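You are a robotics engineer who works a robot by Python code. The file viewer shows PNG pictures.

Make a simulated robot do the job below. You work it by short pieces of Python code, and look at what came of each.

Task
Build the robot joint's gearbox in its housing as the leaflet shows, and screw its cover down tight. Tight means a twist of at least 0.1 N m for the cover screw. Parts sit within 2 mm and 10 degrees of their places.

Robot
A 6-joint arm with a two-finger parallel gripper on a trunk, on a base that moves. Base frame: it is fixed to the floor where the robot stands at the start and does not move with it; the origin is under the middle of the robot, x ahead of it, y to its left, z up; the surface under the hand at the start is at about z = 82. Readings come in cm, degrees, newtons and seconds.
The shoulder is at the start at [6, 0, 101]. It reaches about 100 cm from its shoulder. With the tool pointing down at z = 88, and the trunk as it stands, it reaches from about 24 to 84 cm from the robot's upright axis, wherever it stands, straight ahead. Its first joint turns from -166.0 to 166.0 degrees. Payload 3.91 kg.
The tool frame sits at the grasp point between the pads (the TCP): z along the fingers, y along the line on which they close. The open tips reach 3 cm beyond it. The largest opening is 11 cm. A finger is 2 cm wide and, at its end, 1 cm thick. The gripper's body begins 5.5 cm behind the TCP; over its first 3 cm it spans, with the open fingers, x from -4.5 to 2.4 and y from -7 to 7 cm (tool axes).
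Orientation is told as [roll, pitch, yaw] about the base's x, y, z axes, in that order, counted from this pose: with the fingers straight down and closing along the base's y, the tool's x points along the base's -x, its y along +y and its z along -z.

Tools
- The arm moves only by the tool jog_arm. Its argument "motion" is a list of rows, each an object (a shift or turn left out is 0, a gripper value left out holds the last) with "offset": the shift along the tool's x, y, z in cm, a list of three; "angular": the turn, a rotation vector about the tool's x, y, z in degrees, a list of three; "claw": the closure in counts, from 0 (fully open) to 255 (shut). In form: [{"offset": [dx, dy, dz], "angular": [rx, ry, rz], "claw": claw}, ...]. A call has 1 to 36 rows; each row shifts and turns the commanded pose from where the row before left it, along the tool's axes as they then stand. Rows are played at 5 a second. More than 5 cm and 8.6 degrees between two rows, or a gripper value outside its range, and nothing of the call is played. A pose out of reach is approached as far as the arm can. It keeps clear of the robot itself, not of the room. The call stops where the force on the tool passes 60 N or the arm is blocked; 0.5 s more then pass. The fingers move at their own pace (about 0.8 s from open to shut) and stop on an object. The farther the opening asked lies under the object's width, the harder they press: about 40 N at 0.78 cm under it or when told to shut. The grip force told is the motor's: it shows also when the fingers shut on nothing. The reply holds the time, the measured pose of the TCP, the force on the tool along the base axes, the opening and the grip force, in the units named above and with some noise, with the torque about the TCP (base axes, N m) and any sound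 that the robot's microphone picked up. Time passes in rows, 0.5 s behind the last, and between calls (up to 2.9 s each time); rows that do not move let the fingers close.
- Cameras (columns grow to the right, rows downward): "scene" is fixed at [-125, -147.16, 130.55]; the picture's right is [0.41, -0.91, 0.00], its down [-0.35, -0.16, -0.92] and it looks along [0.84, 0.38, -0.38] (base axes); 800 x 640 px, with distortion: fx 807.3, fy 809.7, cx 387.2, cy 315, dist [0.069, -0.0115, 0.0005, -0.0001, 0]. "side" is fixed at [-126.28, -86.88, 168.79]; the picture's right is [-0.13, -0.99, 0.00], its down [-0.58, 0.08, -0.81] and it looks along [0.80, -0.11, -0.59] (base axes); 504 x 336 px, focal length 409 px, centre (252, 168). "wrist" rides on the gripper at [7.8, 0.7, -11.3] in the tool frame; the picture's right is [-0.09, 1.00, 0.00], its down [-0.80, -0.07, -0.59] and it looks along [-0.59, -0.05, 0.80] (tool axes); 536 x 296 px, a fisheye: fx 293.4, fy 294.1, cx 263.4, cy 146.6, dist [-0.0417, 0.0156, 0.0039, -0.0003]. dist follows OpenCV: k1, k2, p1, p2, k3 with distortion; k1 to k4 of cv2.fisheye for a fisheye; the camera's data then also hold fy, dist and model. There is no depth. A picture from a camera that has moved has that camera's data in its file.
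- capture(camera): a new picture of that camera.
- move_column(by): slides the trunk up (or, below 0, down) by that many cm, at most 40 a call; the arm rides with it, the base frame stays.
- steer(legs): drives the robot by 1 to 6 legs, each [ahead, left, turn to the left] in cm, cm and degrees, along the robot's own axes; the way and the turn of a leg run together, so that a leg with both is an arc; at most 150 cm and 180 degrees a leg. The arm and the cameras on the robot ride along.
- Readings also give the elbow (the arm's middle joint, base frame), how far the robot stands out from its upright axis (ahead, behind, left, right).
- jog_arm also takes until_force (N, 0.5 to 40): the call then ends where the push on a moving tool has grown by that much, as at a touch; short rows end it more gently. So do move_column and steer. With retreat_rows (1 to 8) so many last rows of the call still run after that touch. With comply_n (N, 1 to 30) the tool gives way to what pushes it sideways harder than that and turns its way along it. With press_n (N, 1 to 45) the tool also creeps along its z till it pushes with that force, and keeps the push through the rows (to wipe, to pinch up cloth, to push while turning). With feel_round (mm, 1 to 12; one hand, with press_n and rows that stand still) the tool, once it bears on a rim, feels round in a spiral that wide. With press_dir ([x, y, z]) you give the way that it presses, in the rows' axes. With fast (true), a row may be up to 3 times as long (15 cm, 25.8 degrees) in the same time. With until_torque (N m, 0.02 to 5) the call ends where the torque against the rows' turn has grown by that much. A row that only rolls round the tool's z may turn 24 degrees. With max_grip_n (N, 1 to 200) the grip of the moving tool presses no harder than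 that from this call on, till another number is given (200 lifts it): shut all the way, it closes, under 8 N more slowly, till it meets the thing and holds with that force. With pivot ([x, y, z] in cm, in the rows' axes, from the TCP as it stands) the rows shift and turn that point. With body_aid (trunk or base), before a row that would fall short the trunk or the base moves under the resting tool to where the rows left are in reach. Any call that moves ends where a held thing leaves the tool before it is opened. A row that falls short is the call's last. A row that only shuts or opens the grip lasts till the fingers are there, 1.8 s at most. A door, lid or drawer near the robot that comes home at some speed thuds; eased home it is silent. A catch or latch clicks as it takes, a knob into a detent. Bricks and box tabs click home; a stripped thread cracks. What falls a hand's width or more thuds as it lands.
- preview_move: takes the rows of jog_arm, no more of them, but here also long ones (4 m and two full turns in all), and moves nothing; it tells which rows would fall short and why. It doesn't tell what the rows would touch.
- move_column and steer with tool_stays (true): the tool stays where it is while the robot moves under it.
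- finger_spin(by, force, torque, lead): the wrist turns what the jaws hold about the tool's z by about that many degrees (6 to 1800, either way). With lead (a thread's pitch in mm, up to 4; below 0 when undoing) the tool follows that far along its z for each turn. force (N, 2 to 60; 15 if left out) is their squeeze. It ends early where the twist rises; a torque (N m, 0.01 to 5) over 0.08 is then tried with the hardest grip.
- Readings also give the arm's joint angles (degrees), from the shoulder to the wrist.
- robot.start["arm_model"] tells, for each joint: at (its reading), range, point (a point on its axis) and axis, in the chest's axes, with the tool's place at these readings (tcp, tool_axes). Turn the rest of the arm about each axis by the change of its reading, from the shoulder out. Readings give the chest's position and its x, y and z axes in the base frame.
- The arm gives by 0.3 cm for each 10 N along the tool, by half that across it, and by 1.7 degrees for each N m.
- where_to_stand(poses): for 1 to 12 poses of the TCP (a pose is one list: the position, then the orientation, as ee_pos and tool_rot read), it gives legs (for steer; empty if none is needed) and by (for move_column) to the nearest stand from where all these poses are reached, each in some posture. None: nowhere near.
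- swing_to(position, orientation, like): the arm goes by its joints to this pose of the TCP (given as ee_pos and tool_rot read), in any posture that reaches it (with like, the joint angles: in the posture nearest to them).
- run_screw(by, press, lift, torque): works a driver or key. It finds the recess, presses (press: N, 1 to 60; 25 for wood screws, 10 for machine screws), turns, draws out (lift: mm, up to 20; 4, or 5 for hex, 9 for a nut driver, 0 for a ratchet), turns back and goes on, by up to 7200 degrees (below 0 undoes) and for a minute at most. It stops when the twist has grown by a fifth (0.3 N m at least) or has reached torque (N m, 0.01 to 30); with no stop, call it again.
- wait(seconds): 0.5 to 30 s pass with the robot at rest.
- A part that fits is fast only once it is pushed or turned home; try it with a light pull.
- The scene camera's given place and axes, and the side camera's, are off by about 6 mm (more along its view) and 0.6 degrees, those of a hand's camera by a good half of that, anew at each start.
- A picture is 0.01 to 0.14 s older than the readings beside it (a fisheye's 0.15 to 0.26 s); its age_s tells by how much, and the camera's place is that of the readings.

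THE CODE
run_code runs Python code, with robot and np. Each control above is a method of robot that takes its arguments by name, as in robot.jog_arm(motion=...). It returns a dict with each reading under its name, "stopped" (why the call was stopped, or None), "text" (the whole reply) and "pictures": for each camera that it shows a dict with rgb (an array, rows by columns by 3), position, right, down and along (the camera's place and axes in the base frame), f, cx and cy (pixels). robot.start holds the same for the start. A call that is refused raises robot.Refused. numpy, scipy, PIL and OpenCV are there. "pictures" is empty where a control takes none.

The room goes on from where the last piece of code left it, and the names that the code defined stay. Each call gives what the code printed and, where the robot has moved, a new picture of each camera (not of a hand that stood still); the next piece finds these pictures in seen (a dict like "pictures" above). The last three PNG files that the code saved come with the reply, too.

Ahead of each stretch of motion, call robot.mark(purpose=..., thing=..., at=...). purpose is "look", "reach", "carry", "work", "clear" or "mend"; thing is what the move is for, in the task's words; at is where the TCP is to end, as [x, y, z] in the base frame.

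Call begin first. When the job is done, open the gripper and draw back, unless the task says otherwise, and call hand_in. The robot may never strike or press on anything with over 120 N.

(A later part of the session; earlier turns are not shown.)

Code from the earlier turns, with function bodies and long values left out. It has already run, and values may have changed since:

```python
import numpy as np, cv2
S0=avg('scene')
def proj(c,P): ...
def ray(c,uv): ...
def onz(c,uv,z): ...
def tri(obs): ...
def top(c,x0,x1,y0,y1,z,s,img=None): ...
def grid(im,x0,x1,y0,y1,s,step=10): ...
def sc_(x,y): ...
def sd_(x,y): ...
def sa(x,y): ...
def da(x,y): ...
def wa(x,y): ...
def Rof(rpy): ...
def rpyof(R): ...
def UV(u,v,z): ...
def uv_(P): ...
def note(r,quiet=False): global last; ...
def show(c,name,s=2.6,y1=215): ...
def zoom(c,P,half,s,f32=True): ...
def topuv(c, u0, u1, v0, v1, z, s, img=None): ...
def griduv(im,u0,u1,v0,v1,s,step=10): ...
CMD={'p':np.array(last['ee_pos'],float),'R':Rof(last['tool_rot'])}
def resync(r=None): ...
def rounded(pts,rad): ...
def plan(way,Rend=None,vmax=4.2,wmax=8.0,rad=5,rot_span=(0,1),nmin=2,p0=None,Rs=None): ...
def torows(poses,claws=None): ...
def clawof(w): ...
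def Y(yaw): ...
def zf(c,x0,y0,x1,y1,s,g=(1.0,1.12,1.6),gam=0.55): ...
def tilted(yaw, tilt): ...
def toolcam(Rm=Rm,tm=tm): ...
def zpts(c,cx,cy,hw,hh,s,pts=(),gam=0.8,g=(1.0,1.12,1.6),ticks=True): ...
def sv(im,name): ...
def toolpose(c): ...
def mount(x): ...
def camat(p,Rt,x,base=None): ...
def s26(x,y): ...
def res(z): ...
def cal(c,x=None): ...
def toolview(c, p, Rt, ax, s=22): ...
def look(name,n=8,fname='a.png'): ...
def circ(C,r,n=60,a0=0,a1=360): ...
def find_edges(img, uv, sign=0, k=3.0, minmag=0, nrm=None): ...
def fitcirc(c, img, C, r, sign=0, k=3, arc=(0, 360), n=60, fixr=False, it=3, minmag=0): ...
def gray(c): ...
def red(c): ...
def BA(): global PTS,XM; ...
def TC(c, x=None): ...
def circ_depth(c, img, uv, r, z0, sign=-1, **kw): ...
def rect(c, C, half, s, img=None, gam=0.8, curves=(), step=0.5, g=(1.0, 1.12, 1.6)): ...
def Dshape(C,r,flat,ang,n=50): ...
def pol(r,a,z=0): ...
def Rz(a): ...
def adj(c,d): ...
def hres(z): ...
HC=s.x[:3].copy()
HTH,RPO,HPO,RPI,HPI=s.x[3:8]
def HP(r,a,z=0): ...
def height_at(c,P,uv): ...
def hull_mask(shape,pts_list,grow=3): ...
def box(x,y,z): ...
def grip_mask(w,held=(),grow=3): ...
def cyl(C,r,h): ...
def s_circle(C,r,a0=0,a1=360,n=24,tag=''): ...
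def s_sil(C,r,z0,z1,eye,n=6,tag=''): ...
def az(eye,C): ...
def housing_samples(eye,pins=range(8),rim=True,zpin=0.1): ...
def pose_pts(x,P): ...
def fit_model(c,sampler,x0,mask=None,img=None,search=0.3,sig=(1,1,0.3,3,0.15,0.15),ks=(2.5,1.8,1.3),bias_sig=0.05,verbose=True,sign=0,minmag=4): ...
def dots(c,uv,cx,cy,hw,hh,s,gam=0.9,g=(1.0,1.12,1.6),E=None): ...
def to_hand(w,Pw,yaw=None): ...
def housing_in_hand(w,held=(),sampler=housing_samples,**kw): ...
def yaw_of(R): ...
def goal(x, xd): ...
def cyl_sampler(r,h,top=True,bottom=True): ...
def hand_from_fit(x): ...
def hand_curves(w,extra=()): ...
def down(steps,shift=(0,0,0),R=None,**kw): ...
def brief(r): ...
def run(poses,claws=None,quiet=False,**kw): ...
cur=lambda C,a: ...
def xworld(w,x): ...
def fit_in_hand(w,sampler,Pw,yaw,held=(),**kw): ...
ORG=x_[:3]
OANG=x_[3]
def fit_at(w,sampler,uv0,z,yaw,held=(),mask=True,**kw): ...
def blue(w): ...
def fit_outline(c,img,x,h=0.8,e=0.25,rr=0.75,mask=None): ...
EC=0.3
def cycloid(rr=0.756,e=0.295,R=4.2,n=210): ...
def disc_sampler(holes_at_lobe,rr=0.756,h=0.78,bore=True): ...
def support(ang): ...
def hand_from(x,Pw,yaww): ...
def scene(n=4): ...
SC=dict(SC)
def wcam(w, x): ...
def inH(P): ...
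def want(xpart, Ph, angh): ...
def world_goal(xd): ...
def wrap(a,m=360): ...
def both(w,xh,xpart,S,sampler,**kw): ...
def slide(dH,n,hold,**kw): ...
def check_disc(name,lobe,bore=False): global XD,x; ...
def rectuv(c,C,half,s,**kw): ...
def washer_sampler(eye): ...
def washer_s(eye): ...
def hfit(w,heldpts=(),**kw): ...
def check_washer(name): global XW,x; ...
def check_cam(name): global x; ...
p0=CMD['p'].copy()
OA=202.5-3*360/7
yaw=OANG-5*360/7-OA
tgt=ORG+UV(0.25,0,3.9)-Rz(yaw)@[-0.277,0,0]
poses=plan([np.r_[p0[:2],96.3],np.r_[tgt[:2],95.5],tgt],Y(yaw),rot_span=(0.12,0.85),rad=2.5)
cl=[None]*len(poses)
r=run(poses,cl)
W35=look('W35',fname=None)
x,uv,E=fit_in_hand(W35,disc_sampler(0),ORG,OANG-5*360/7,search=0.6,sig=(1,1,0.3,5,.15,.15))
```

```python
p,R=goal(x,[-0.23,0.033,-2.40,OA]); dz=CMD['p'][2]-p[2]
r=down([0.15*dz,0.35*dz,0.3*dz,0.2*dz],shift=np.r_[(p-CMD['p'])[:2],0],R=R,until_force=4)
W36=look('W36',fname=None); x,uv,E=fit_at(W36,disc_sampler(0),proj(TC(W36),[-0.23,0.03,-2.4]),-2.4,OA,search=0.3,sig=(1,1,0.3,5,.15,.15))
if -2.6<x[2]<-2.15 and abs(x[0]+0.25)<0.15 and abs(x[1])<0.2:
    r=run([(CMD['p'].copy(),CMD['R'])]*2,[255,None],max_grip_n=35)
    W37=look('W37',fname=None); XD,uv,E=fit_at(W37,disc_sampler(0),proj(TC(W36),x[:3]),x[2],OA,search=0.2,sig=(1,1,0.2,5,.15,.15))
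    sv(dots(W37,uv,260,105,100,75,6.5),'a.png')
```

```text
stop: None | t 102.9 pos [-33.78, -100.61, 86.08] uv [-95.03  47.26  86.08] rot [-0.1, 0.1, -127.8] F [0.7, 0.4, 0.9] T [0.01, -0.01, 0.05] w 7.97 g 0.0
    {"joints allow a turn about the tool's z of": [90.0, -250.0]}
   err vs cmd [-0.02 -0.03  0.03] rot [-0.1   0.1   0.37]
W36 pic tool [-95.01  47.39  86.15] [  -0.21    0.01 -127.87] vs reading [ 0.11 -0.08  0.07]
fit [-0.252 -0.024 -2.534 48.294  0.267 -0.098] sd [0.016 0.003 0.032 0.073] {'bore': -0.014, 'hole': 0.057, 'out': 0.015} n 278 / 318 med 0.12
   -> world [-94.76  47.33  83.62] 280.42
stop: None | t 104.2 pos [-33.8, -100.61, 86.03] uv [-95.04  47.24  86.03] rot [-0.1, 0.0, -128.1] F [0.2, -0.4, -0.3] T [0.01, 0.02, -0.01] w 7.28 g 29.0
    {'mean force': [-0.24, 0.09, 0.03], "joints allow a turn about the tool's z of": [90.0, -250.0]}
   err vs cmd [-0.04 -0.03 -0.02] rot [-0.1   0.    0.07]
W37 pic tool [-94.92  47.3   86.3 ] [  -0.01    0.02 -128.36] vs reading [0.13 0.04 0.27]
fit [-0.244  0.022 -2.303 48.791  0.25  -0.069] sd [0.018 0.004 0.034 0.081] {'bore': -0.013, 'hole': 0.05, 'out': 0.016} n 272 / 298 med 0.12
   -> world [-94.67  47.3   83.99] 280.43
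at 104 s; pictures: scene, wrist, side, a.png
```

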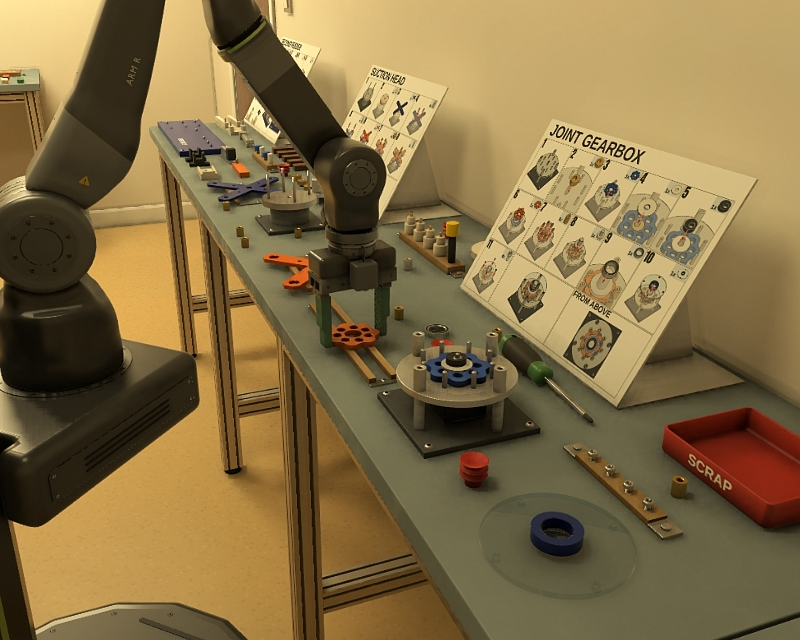

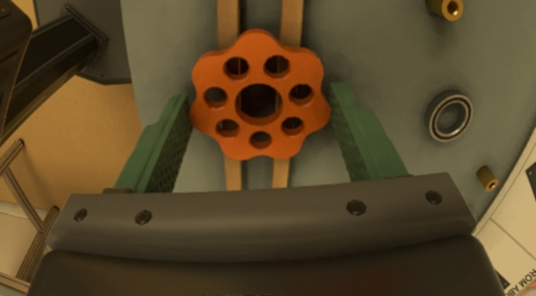

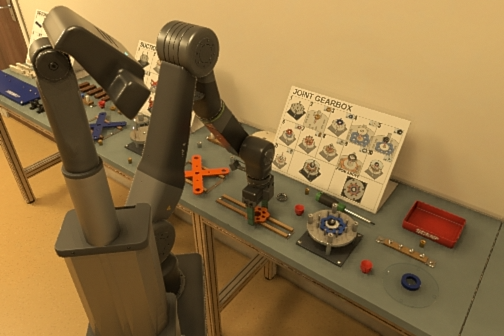

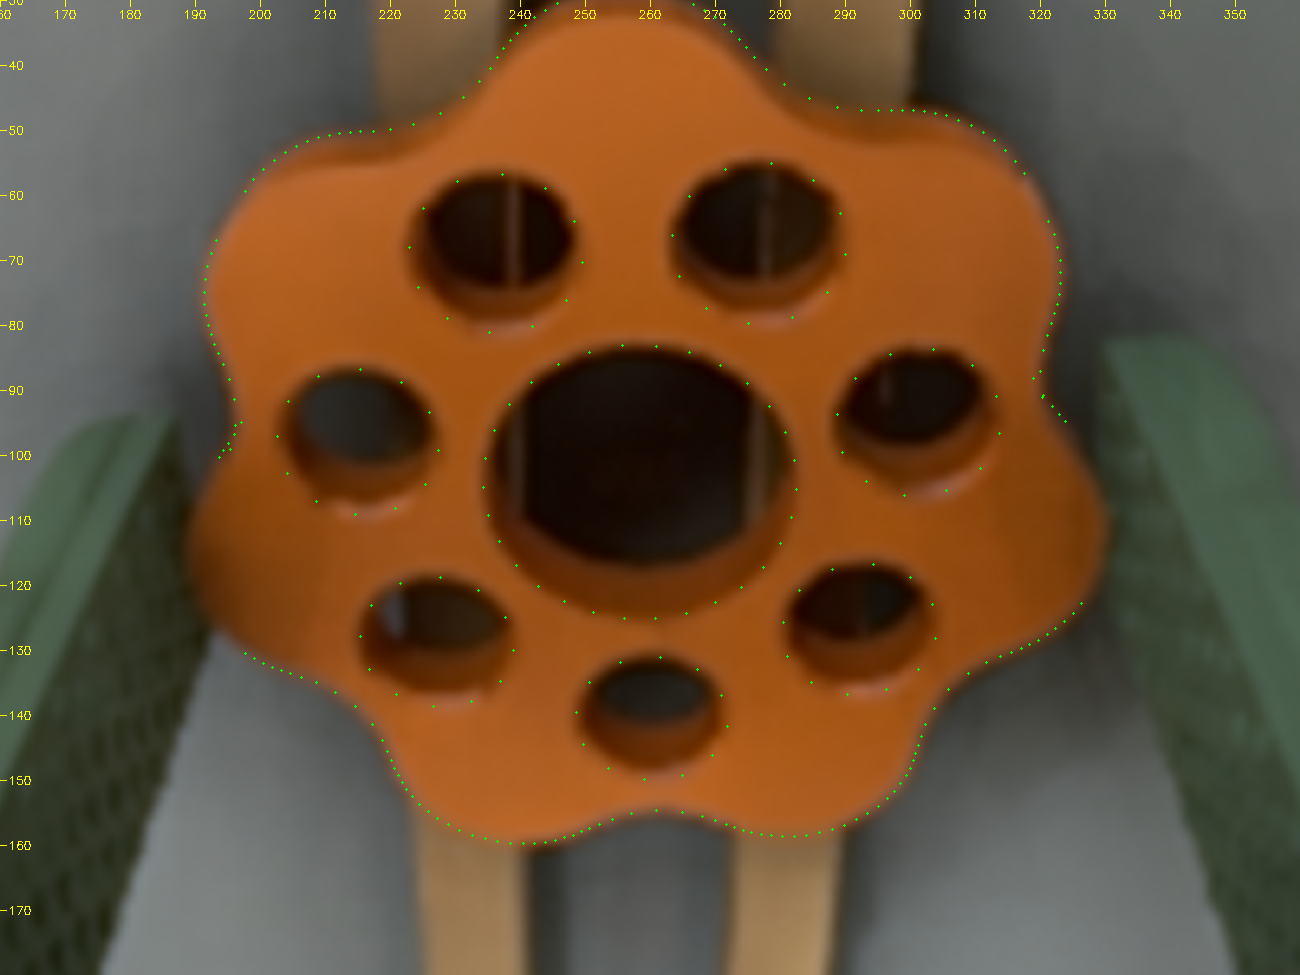

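```python
def settle(poses,n=2): return list(poses)+[poses[-1]]*n
OAH=180-3*360/7     # a valley's angle in the housing frame
p,R=world_goal(want(XD,[-EC,0,0.8+2.55],OAH)); print(uv_(p),rpyof(R))
robot.mark(purpose='carry',thing='orange disc',at=list(p-[0,0,1.55]))
p0=CMD['p'].copy(); poses=settle(plan([np.r_[p0[:2],96],np.r_[p[:2],96.2],p],R,rot_span=(0.15,0.85),rad=3.5))
print(len(poses),[round(q[0][2],1) for q in poses],robot.preview_move(motion=torows(poses))['text'])
r=run(poses)
def check_disc(name,lobe,bore=True):
    global x,XD
    w=look(name,fname=None); x,uv=hfit(w,[cyl(XD[:3]-[0,0,0.8],3.7,0.8)])
    xd,uvd,E=fit_at(w,disc_sampler(lobe,bore=bore),proj(TC(w),XD[:3]),XD[2],XD[3],search=0.1,sig=(1,1,0.02,5,.5,.5),verbose=False)
    S=scene(); XD,uvs=both(w,x,xd,S,disc_sampler(lobe,bore=bore),verbose=False); print('   disc',XD)
    sv(dots(w,np.vstack([uv,uvd]),262,100,140,100,5),'a.png'); sv(dots(S,uvs,458,358,44,28,15),'b.png'); return w
W38=check_disc('W38',0); print('target angle',OAH)
xs,_,_=fit_model(S0 if False else SC,housing_samples,np.r_[HC,HTH],search=0,sig=(.3,.3,.3,1,.3,.3),verbose=False)
```

```text
[-117.26   52.3    93.35] [   0.       0.    -157.631]
13 [86.7, 88.8, 92.3, 95.7, 96.1, 96.1, 96.1, 96.2, 95.7, 94.0, 93.3, 93.3, 93.3] every row is in reach
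stop: None | t 106.9 pos [-45.98, -119.97, 93.27] uv [-117.34   52.32   93.27] rot [0.0, 0.1, -157.4] F [-0.7, 0.2, -0.1] T [-0.01, 0.01, -0.02] w 7.28 g 29.5
    {'mean force': [-0.18, -0.33, -0.44], "joints allow a turn about the tool's z of": [80.0, -250.0]}
   err vs cmd [-0.04 -0.08 -0.08] rot [0.   0.1  0.23]
W38 pic tool [-117.26   52.32   93.43] [  -0.     -0.02 -157.52] vs reading [0.06 0.05 0.16]
   housing in hand [-0.118  0.06  -5.61  22.98   0.131 -0.004] n 192 / 209 vs reading [-0.16 -0.05  0.13  0.02]
   -> world [-117.03   52.45   91.12] 251.13
   wrist only [-0.145  0.029  3.302] 25.66 | both [-0.161  0.03   3.328] scene angle 25.75 err px [array([-0.1,  0. ]), array([ 0.1, -0. ])]
   disc [-0.278  0.017 -2.282 48.645  0.075 -0.236]
target angle 25.714285714285722
at 107 s; pictures: scene, wrist, side, a.png, b.png
```

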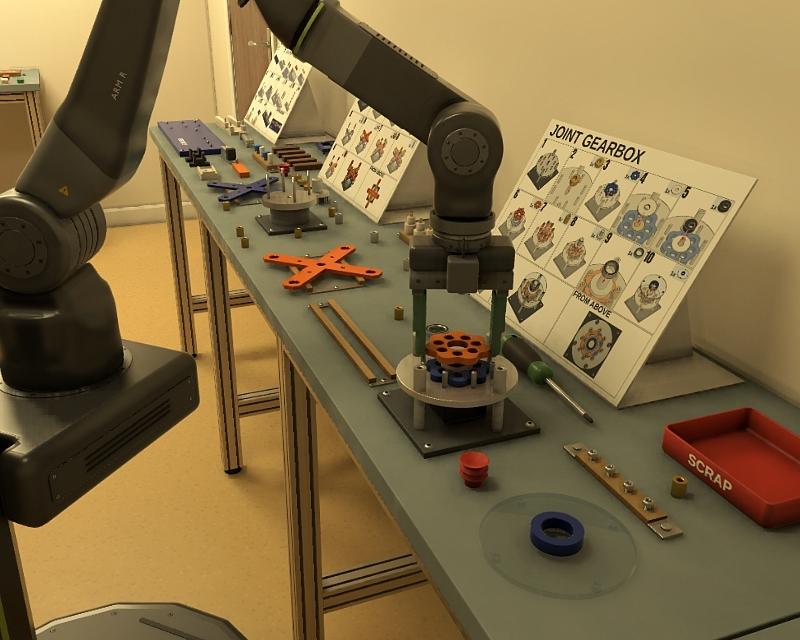

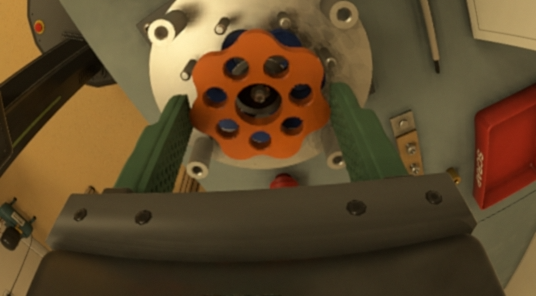

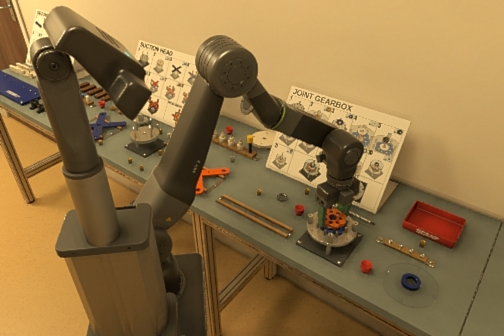

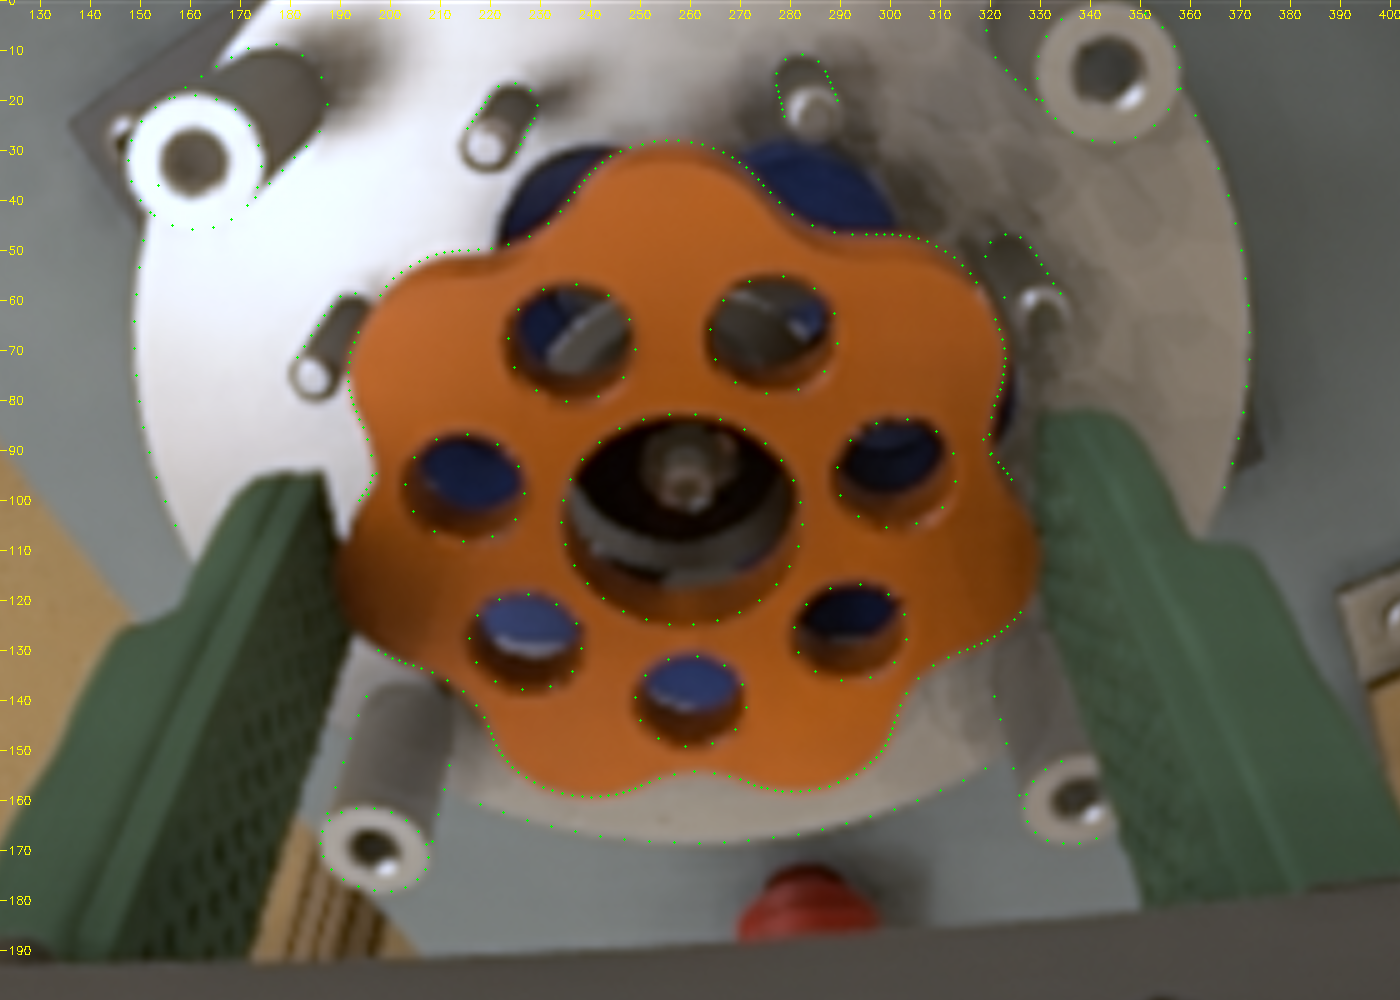

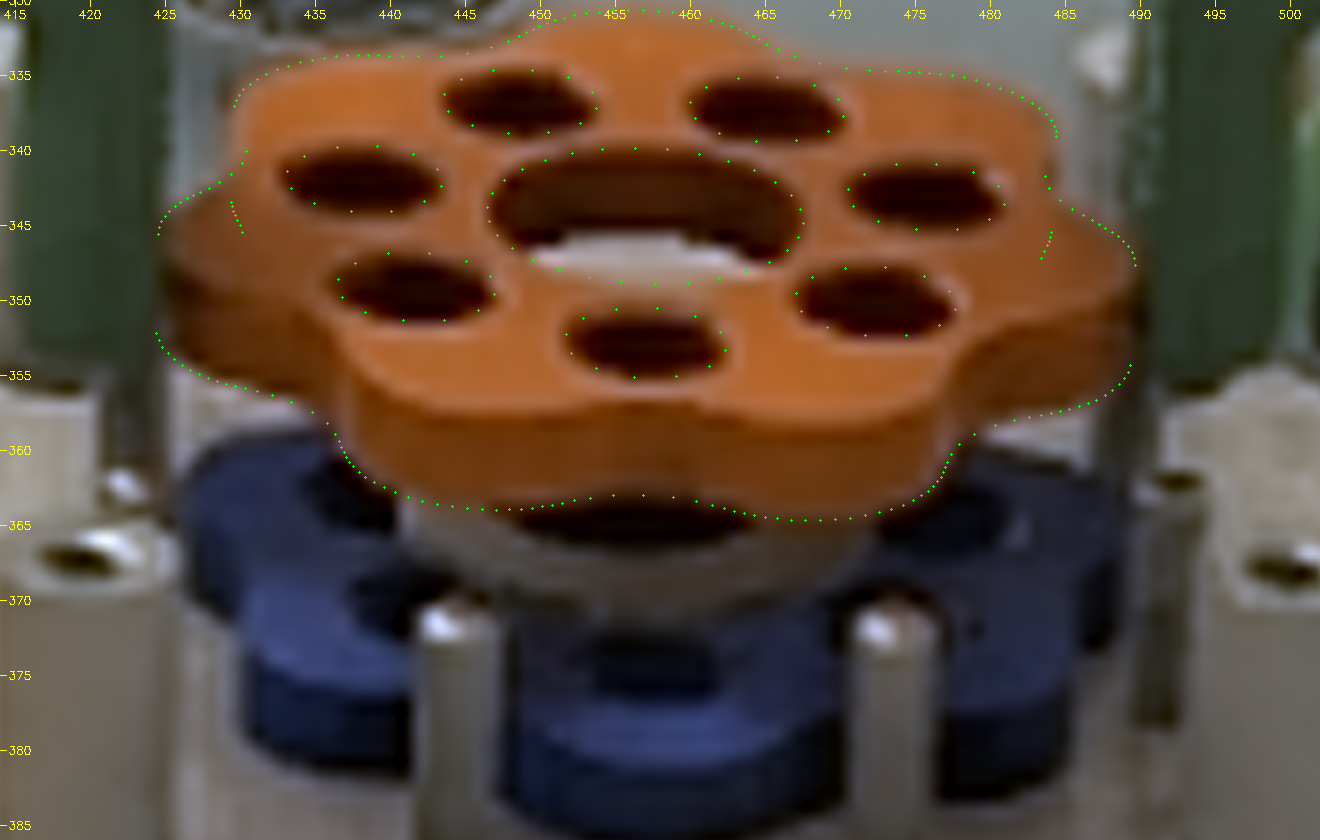

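```python
r=down([0.1,0.25,0.2,0.15,0.15,0.15,0.2,0.15,0.12,0.1,0.1,0.1],shift=Rz(HTH)@[-0.155,-0.025,0],until_force=4)
W39=check_disc('W39',0,False)
```

```text
stop: stopped in row 7: the force on the tool changed by as much as was asked; the commanded pose now lies on the row's line, as far along as the tool got | t 108.8 pos [-46.05, -119.89, 92.71] uv [-117.34   52.21   92.71] rot [0.0, 0.2, -157.4] F [-0.7, 0.2, 0.2] T [-0.01, -0.03, 0.0] w 7.28 g 29.1
    {"joints allow a turn about the tool's z of": [80.0, -260.0], 'stopped in row 7': "the force on the tool changed by as much as was asked; the commanded pose now lies on the row's line, as far along as the tool got"}
W39 pic tool [-117.17   52.31   92.69] [  -0.04    0.1  -157.46] vs reading [ 0.19  0.05 -0.02]
   housing in hand [ 0.011  0.142 -4.896 22.94   0.218 -0.058] n 166 / 189 vs reading [-0.12 -0.02  0.1   0.04]
   -> world [-116.94   52.43   90.34] 251.23
   wrist only [-0.283 -0.004  2.546] 25.75 | both [-0.298 -0.007  2.569] scene angle 26.23 err px [array([-0.2,  0. ]), array([ 0.1, -0. ])]
   disc [-0.263  0.01  -2.327 48.686  0.15  -0.626]
at 109 s; pictures: scene, wrist, side, a.png, b.png
```

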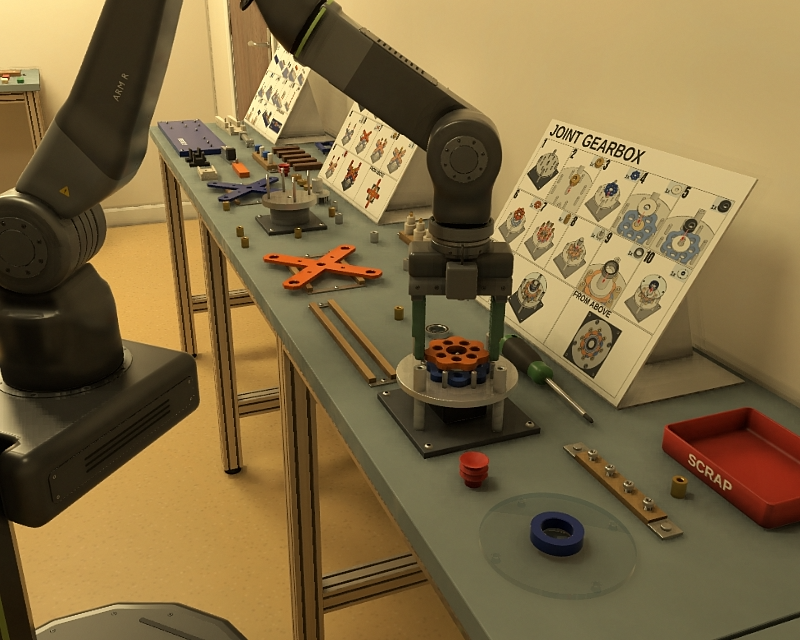

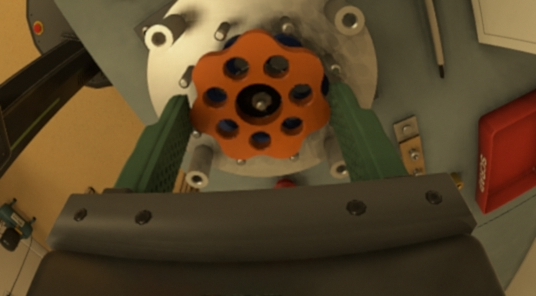

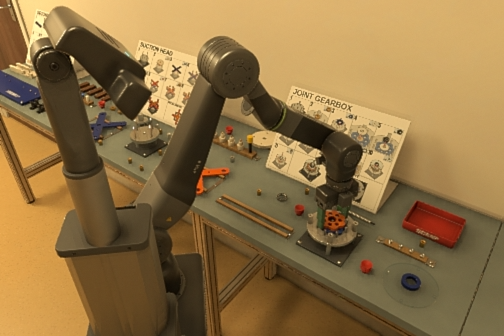

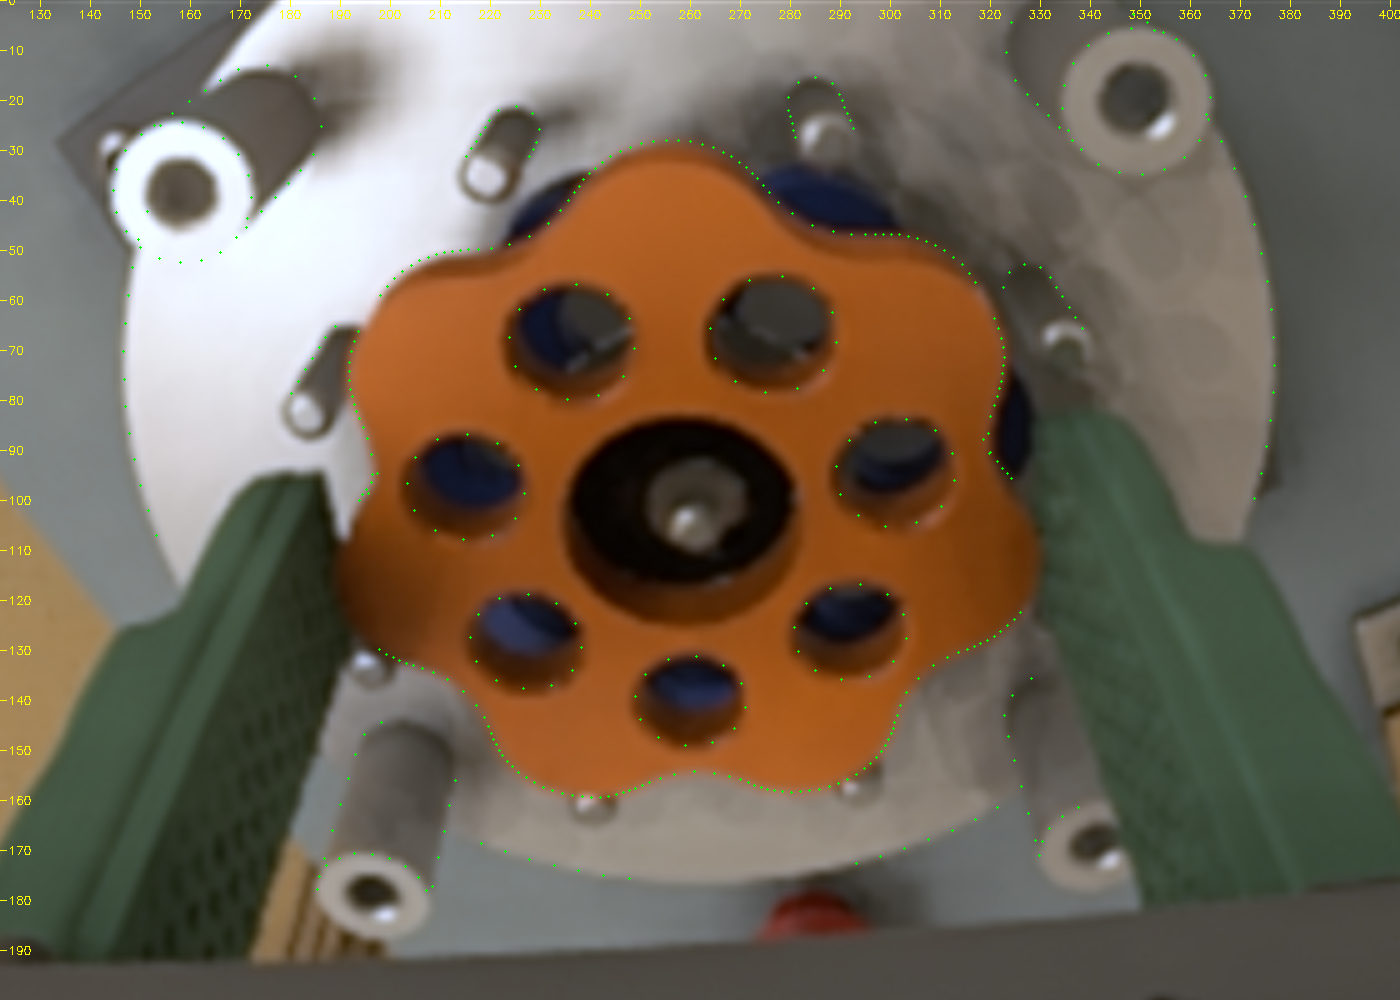

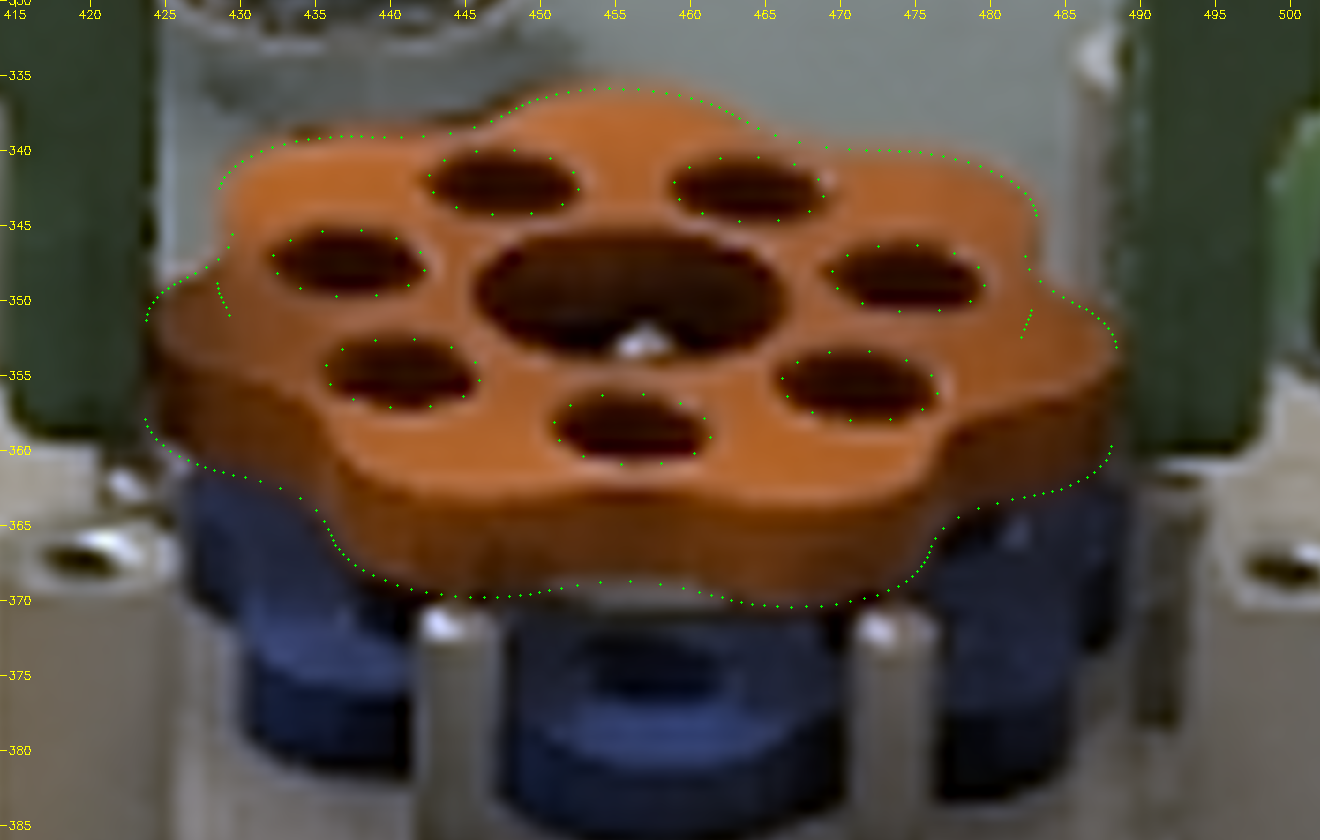

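```python
robot.mark(purpose='work',thing='orange disc',at=list(CMD['p']-[0,0,0.8]))
r=run([(CMD['p'].copy(),CMD['R'])]*3,press_n=6,feel_round=1.5)
W40=check_disc('W40',0,False)
```

```text
stop: None | t 126.5 pos [-45.97, -119.77, 91.84] uv [-117.2    52.18   91.84] rot [0.0, 0.1, -156.5] F [2.0, -2.0, 4.1] T [-0.01, -0.05, -0.03] w 7.28 g 29.4
    {'mean force': [-0.64, 0.22, 5.59], "joints allow a turn about the tool's z of": [80.0, -250.0], 'the tool went since the first touch': [-0.08, 0.04, 0.0]}
W40 pic tool [-117.18   52.21   91.82] [   0.05    0.14 -156.56] vs reading [ 0.02 -0.01 -0.02]
   housing in hand [-0.019  0.133 -4.062 23.869  0.187 -0.165] n 147 / 174 vs reading [-0.1  -0.11  0.07  1.87]
   -> world [-116.98   52.32   89.51] 252.2
   wrist only [-0.222 -0.01   1.751] 24.89 | both [-0.25  -0.04   1.773] scene angle 26.06 err px [array([-0.8,  0. ]), array([ 0.3, -0. ])]
   disc [-0.237 -0.011 -2.291 48.756  0.306  0.221]
at 126 s; pictures: scene, wrist, side, a.png, b.png
```

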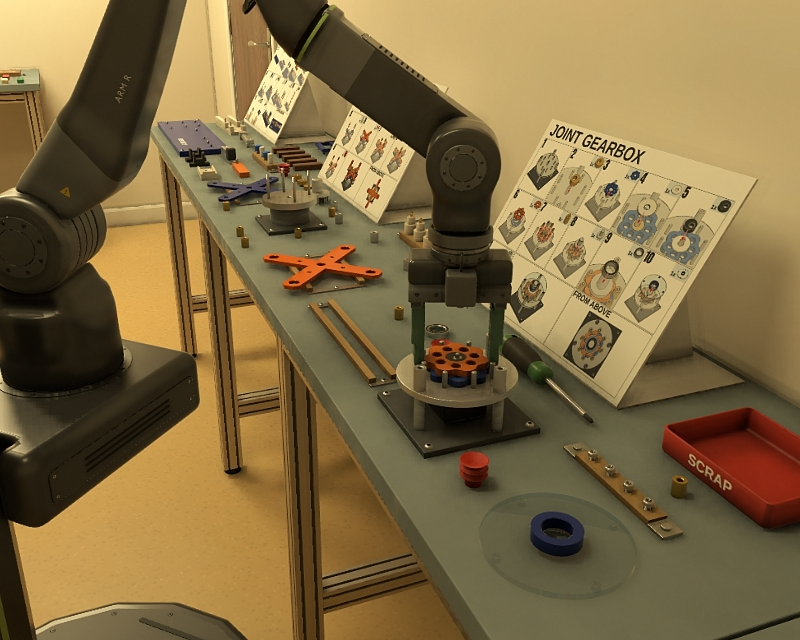

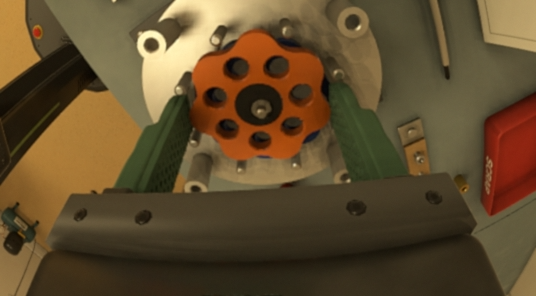

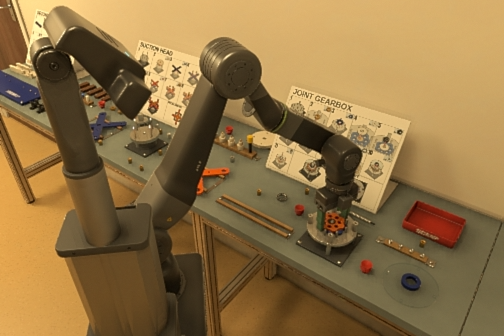

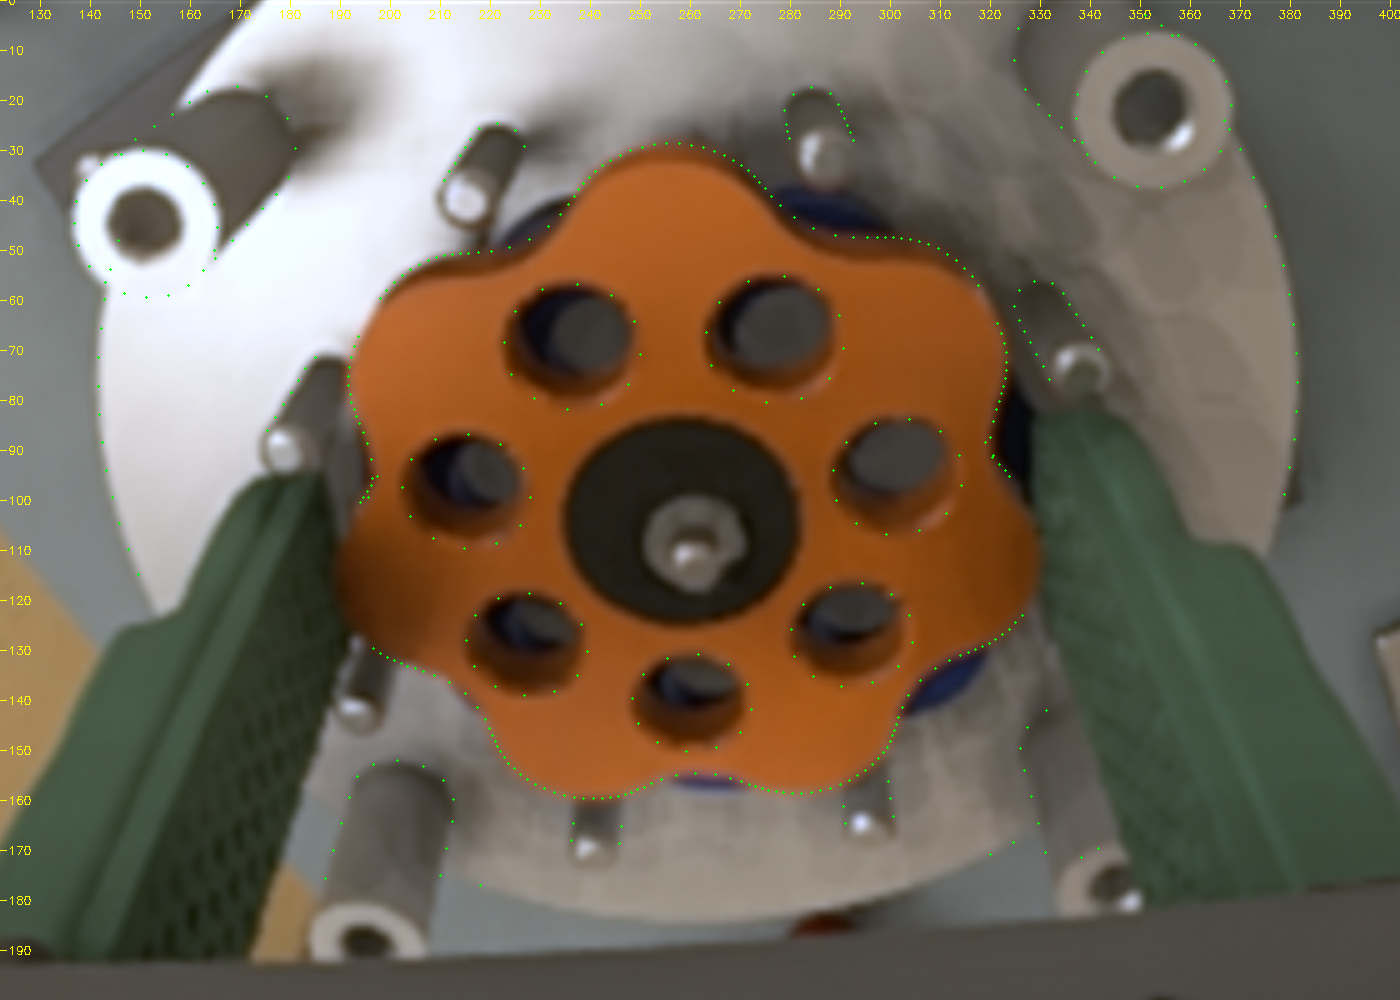

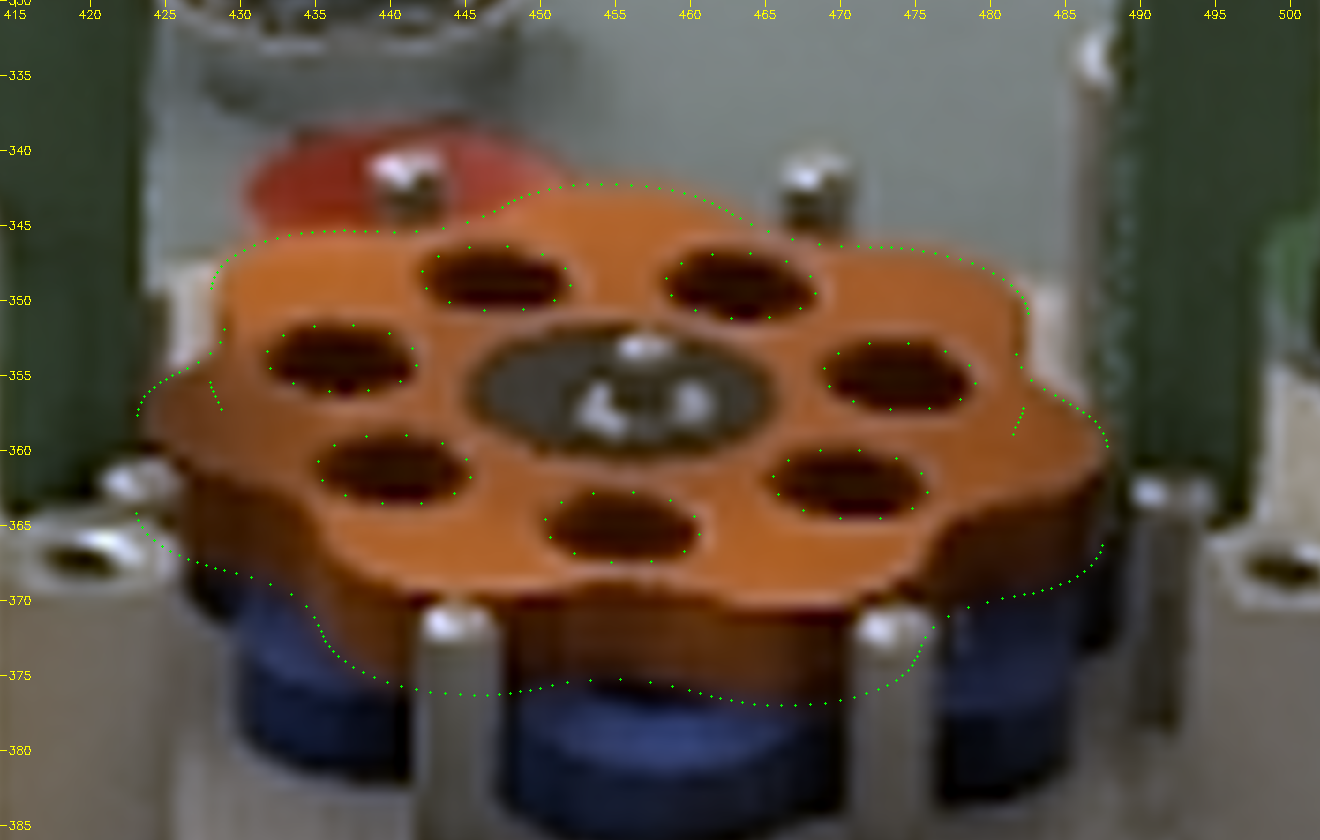

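```python
W41=check_disc('W41',0,False)
def blue_s(eye):
    P,N,T=cycloid(); S=[]
    for i in range(len(P)):
        d=eye[:2]-P[i,:2]
        if d@N[i,:2]>0.3*np.linalg.norm(d) and P[i,:2]@eye[:2]>0: S.append((P[i]-[0,0,0.78],N[i],T[i],'out'))
    return S
S=scene(8); xb,uvb,_=fit_model(S,blue_s,np.r_[HP(0.28,0,0.78),HTH],search=0,sig=(.03,.03,0.01,3,.01,.01),bias_sig=0.02); print('blue',inH(xb[:3]),wrap(xb[3]-HTH))
sv(dots(S,uvb,458,368,44,24,15),'c.png')
```

```text
W41 pic tool [-117.18   52.21   91.82] [   0.05    0.14 -156.56] vs reading [ 0.02 -0.01 -0.02]
   housing in hand [-0.019  0.133 -4.06  23.878  0.182 -0.154] n 148 / 175 vs reading [-0.1  -0.11  0.07  1.88]
   -> world [-116.97   52.32   89.53] 252.21
   wrist only [-0.233 -0.005  1.774] 24.89 | both [-0.251 -0.042  1.773] scene angle 26.07 err px [array([-0.8,  0. ]), array([ 0.4, -0. ])]
   disc [-0.236 -0.013 -2.288 48.769  0.355  0.288]
fit [ -46.096 -120.237   88.474  225.125    0.      -0.   ] sd [0.025 0.014 0.01  0.346] {'out': -0.002} n 71 / 78 med 0.07
blue [0.27  0.012 0.782] -0.32061663036390087
at 126 s; pictures: a.png, b.png, c.png
```

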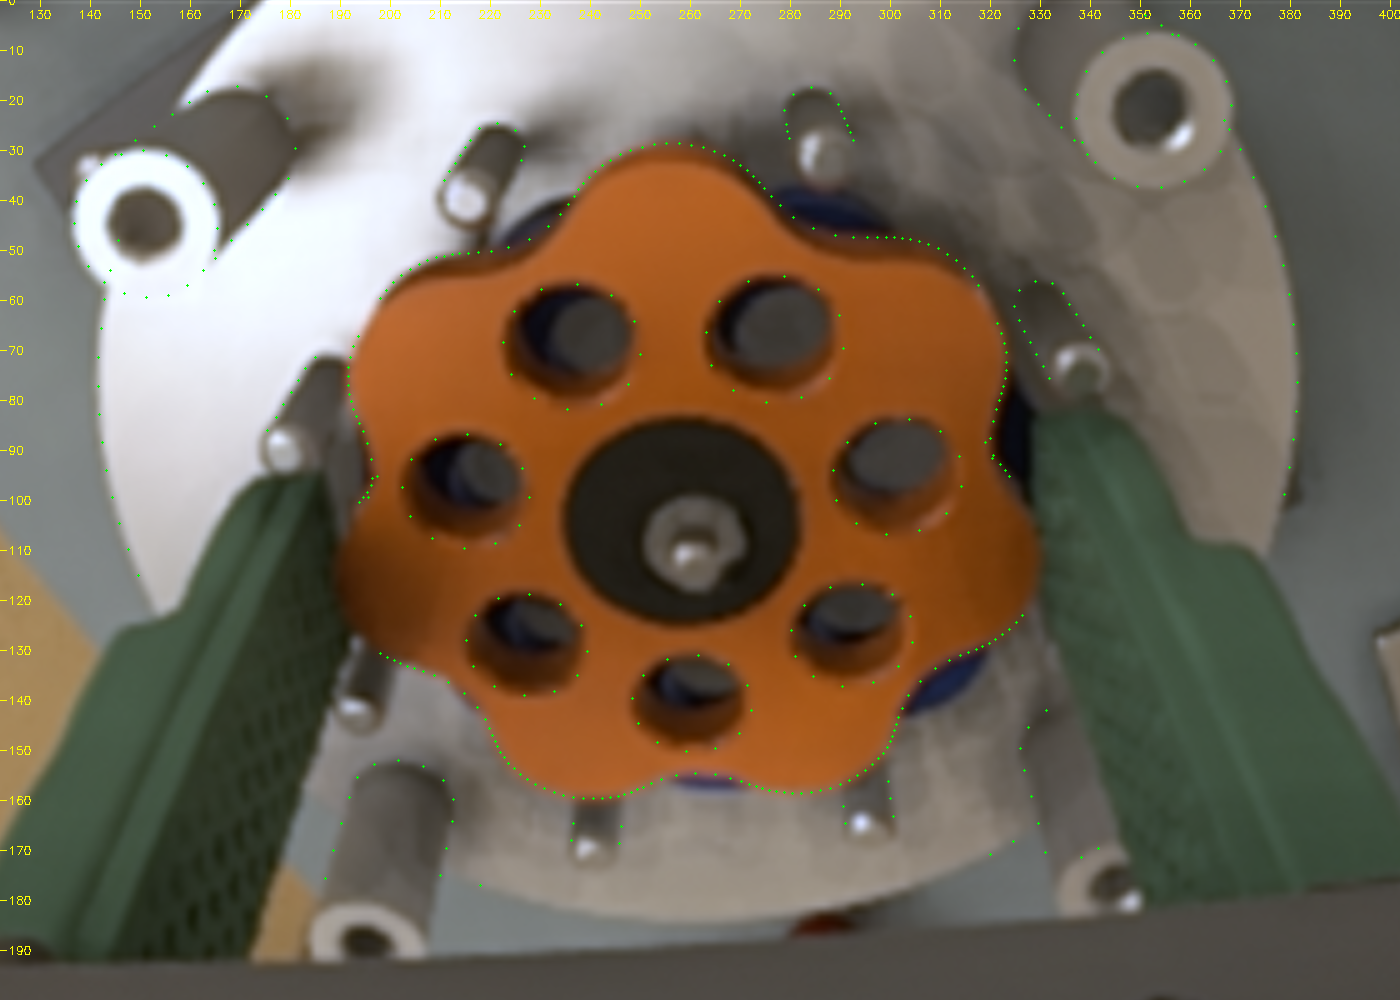

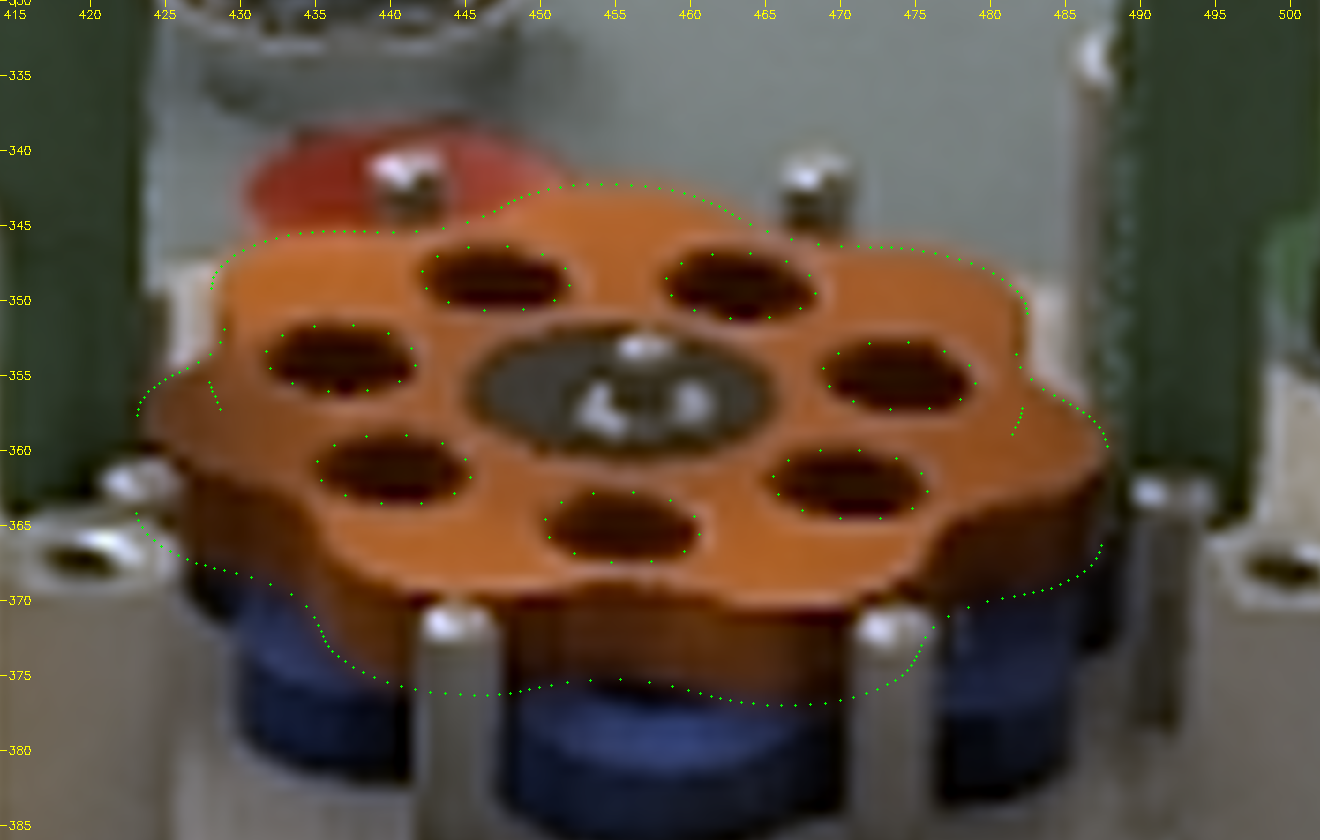

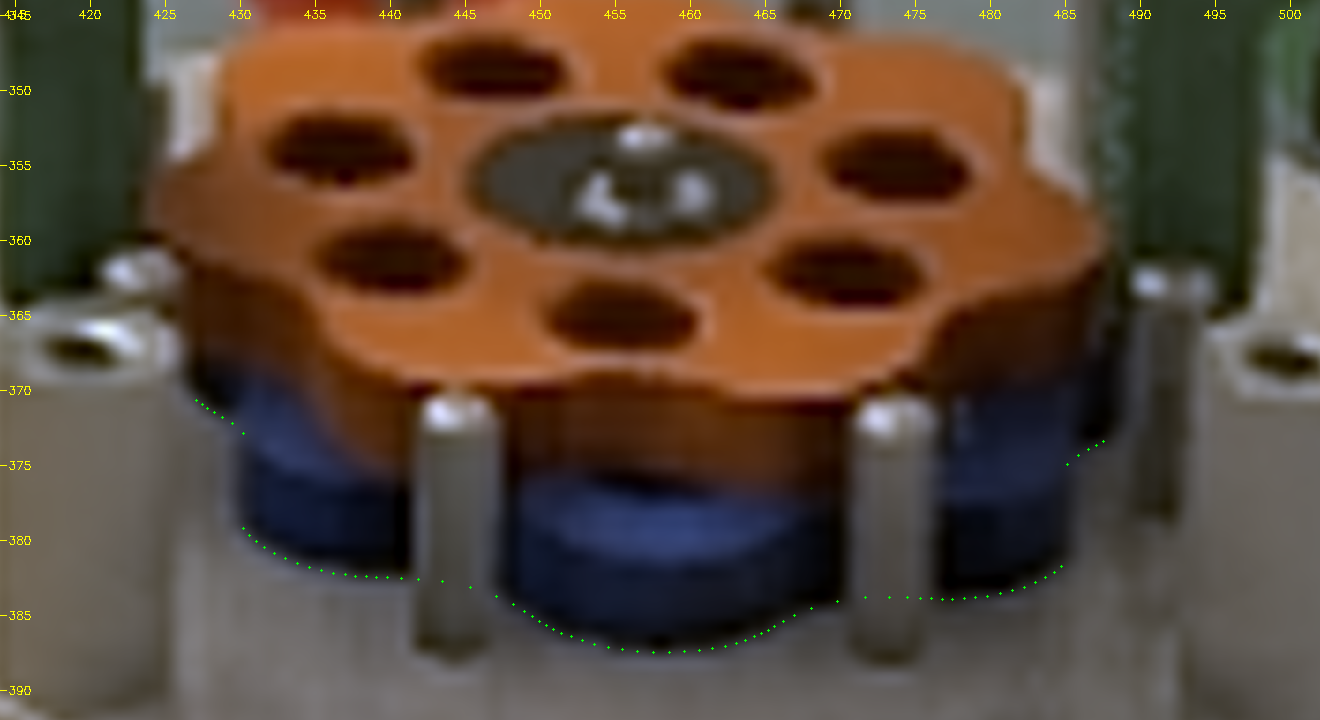

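```python
p=CMD['p']+[0,0,0.07]+Rz(HTH)@[-0.02,0.03,0]
r=run(settle([(p,Y(yaw_of(CMD['R'])-0.9))]))
W42=check_disc('W42',0,False)
ang=wrap(XD[3]-x[3]-OAH); print('angle error',ang)
if abs(ang)<0.5:
    robot.mark(purpose='clear',thing='orange disc',at=list(CMD['p']+[0,0,4]))
    r=run([(CMD['p'].copy(),CMD['R'])],[clawof(7.9)],quiet=True)
    W43=check_disc('W43',0,False); print('angle error',wrap(XD[3]-x[3]-OAH))
```

```text
stop: None | t 127.1 pos [-45.97, -119.8, 91.85] uv [-117.22   52.21   91.85] rot [0.0, 0.2, -158.5] F [2.5, -3.0, 4.1] T [0.0, -0.04, 0.02] w 7.28 g 29.0
    {'mean force': [2.28, -1.21, 3.69], "joints allow a turn about the tool's z of": [80.0, -260.0]}
   err vs cmd [-0.04 -0.02 -0.06] rot [ 0.   0.2 -1.1]
W42 pic tool [-117.22   52.27   91.92] [   0.11    0.13 -158.49] vs reading [ 0.04 -0.05  0.07]
   housing in hand [-0.029  0.2   -4.063 23.862  0.159 -0.208] n 147 / 174 vs reading [-0.09  0.03  0.17 -0.08]
   -> world [-117.02   52.4    89.63] 250.24
   wrist only [-0.247 -0.069  1.777] 24.87 | both [-0.25  -0.079  1.773] scene angle 25.09 err px [array([-0.2,  0. ]), array([ 0.1, -0. ])]
   disc [-0.232  0.021 -2.291 48.73   0.135  0.314]
angle error -0.8462959727527277
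at 127 s; pictures: scene, wrist, side, a.png, b.png
```

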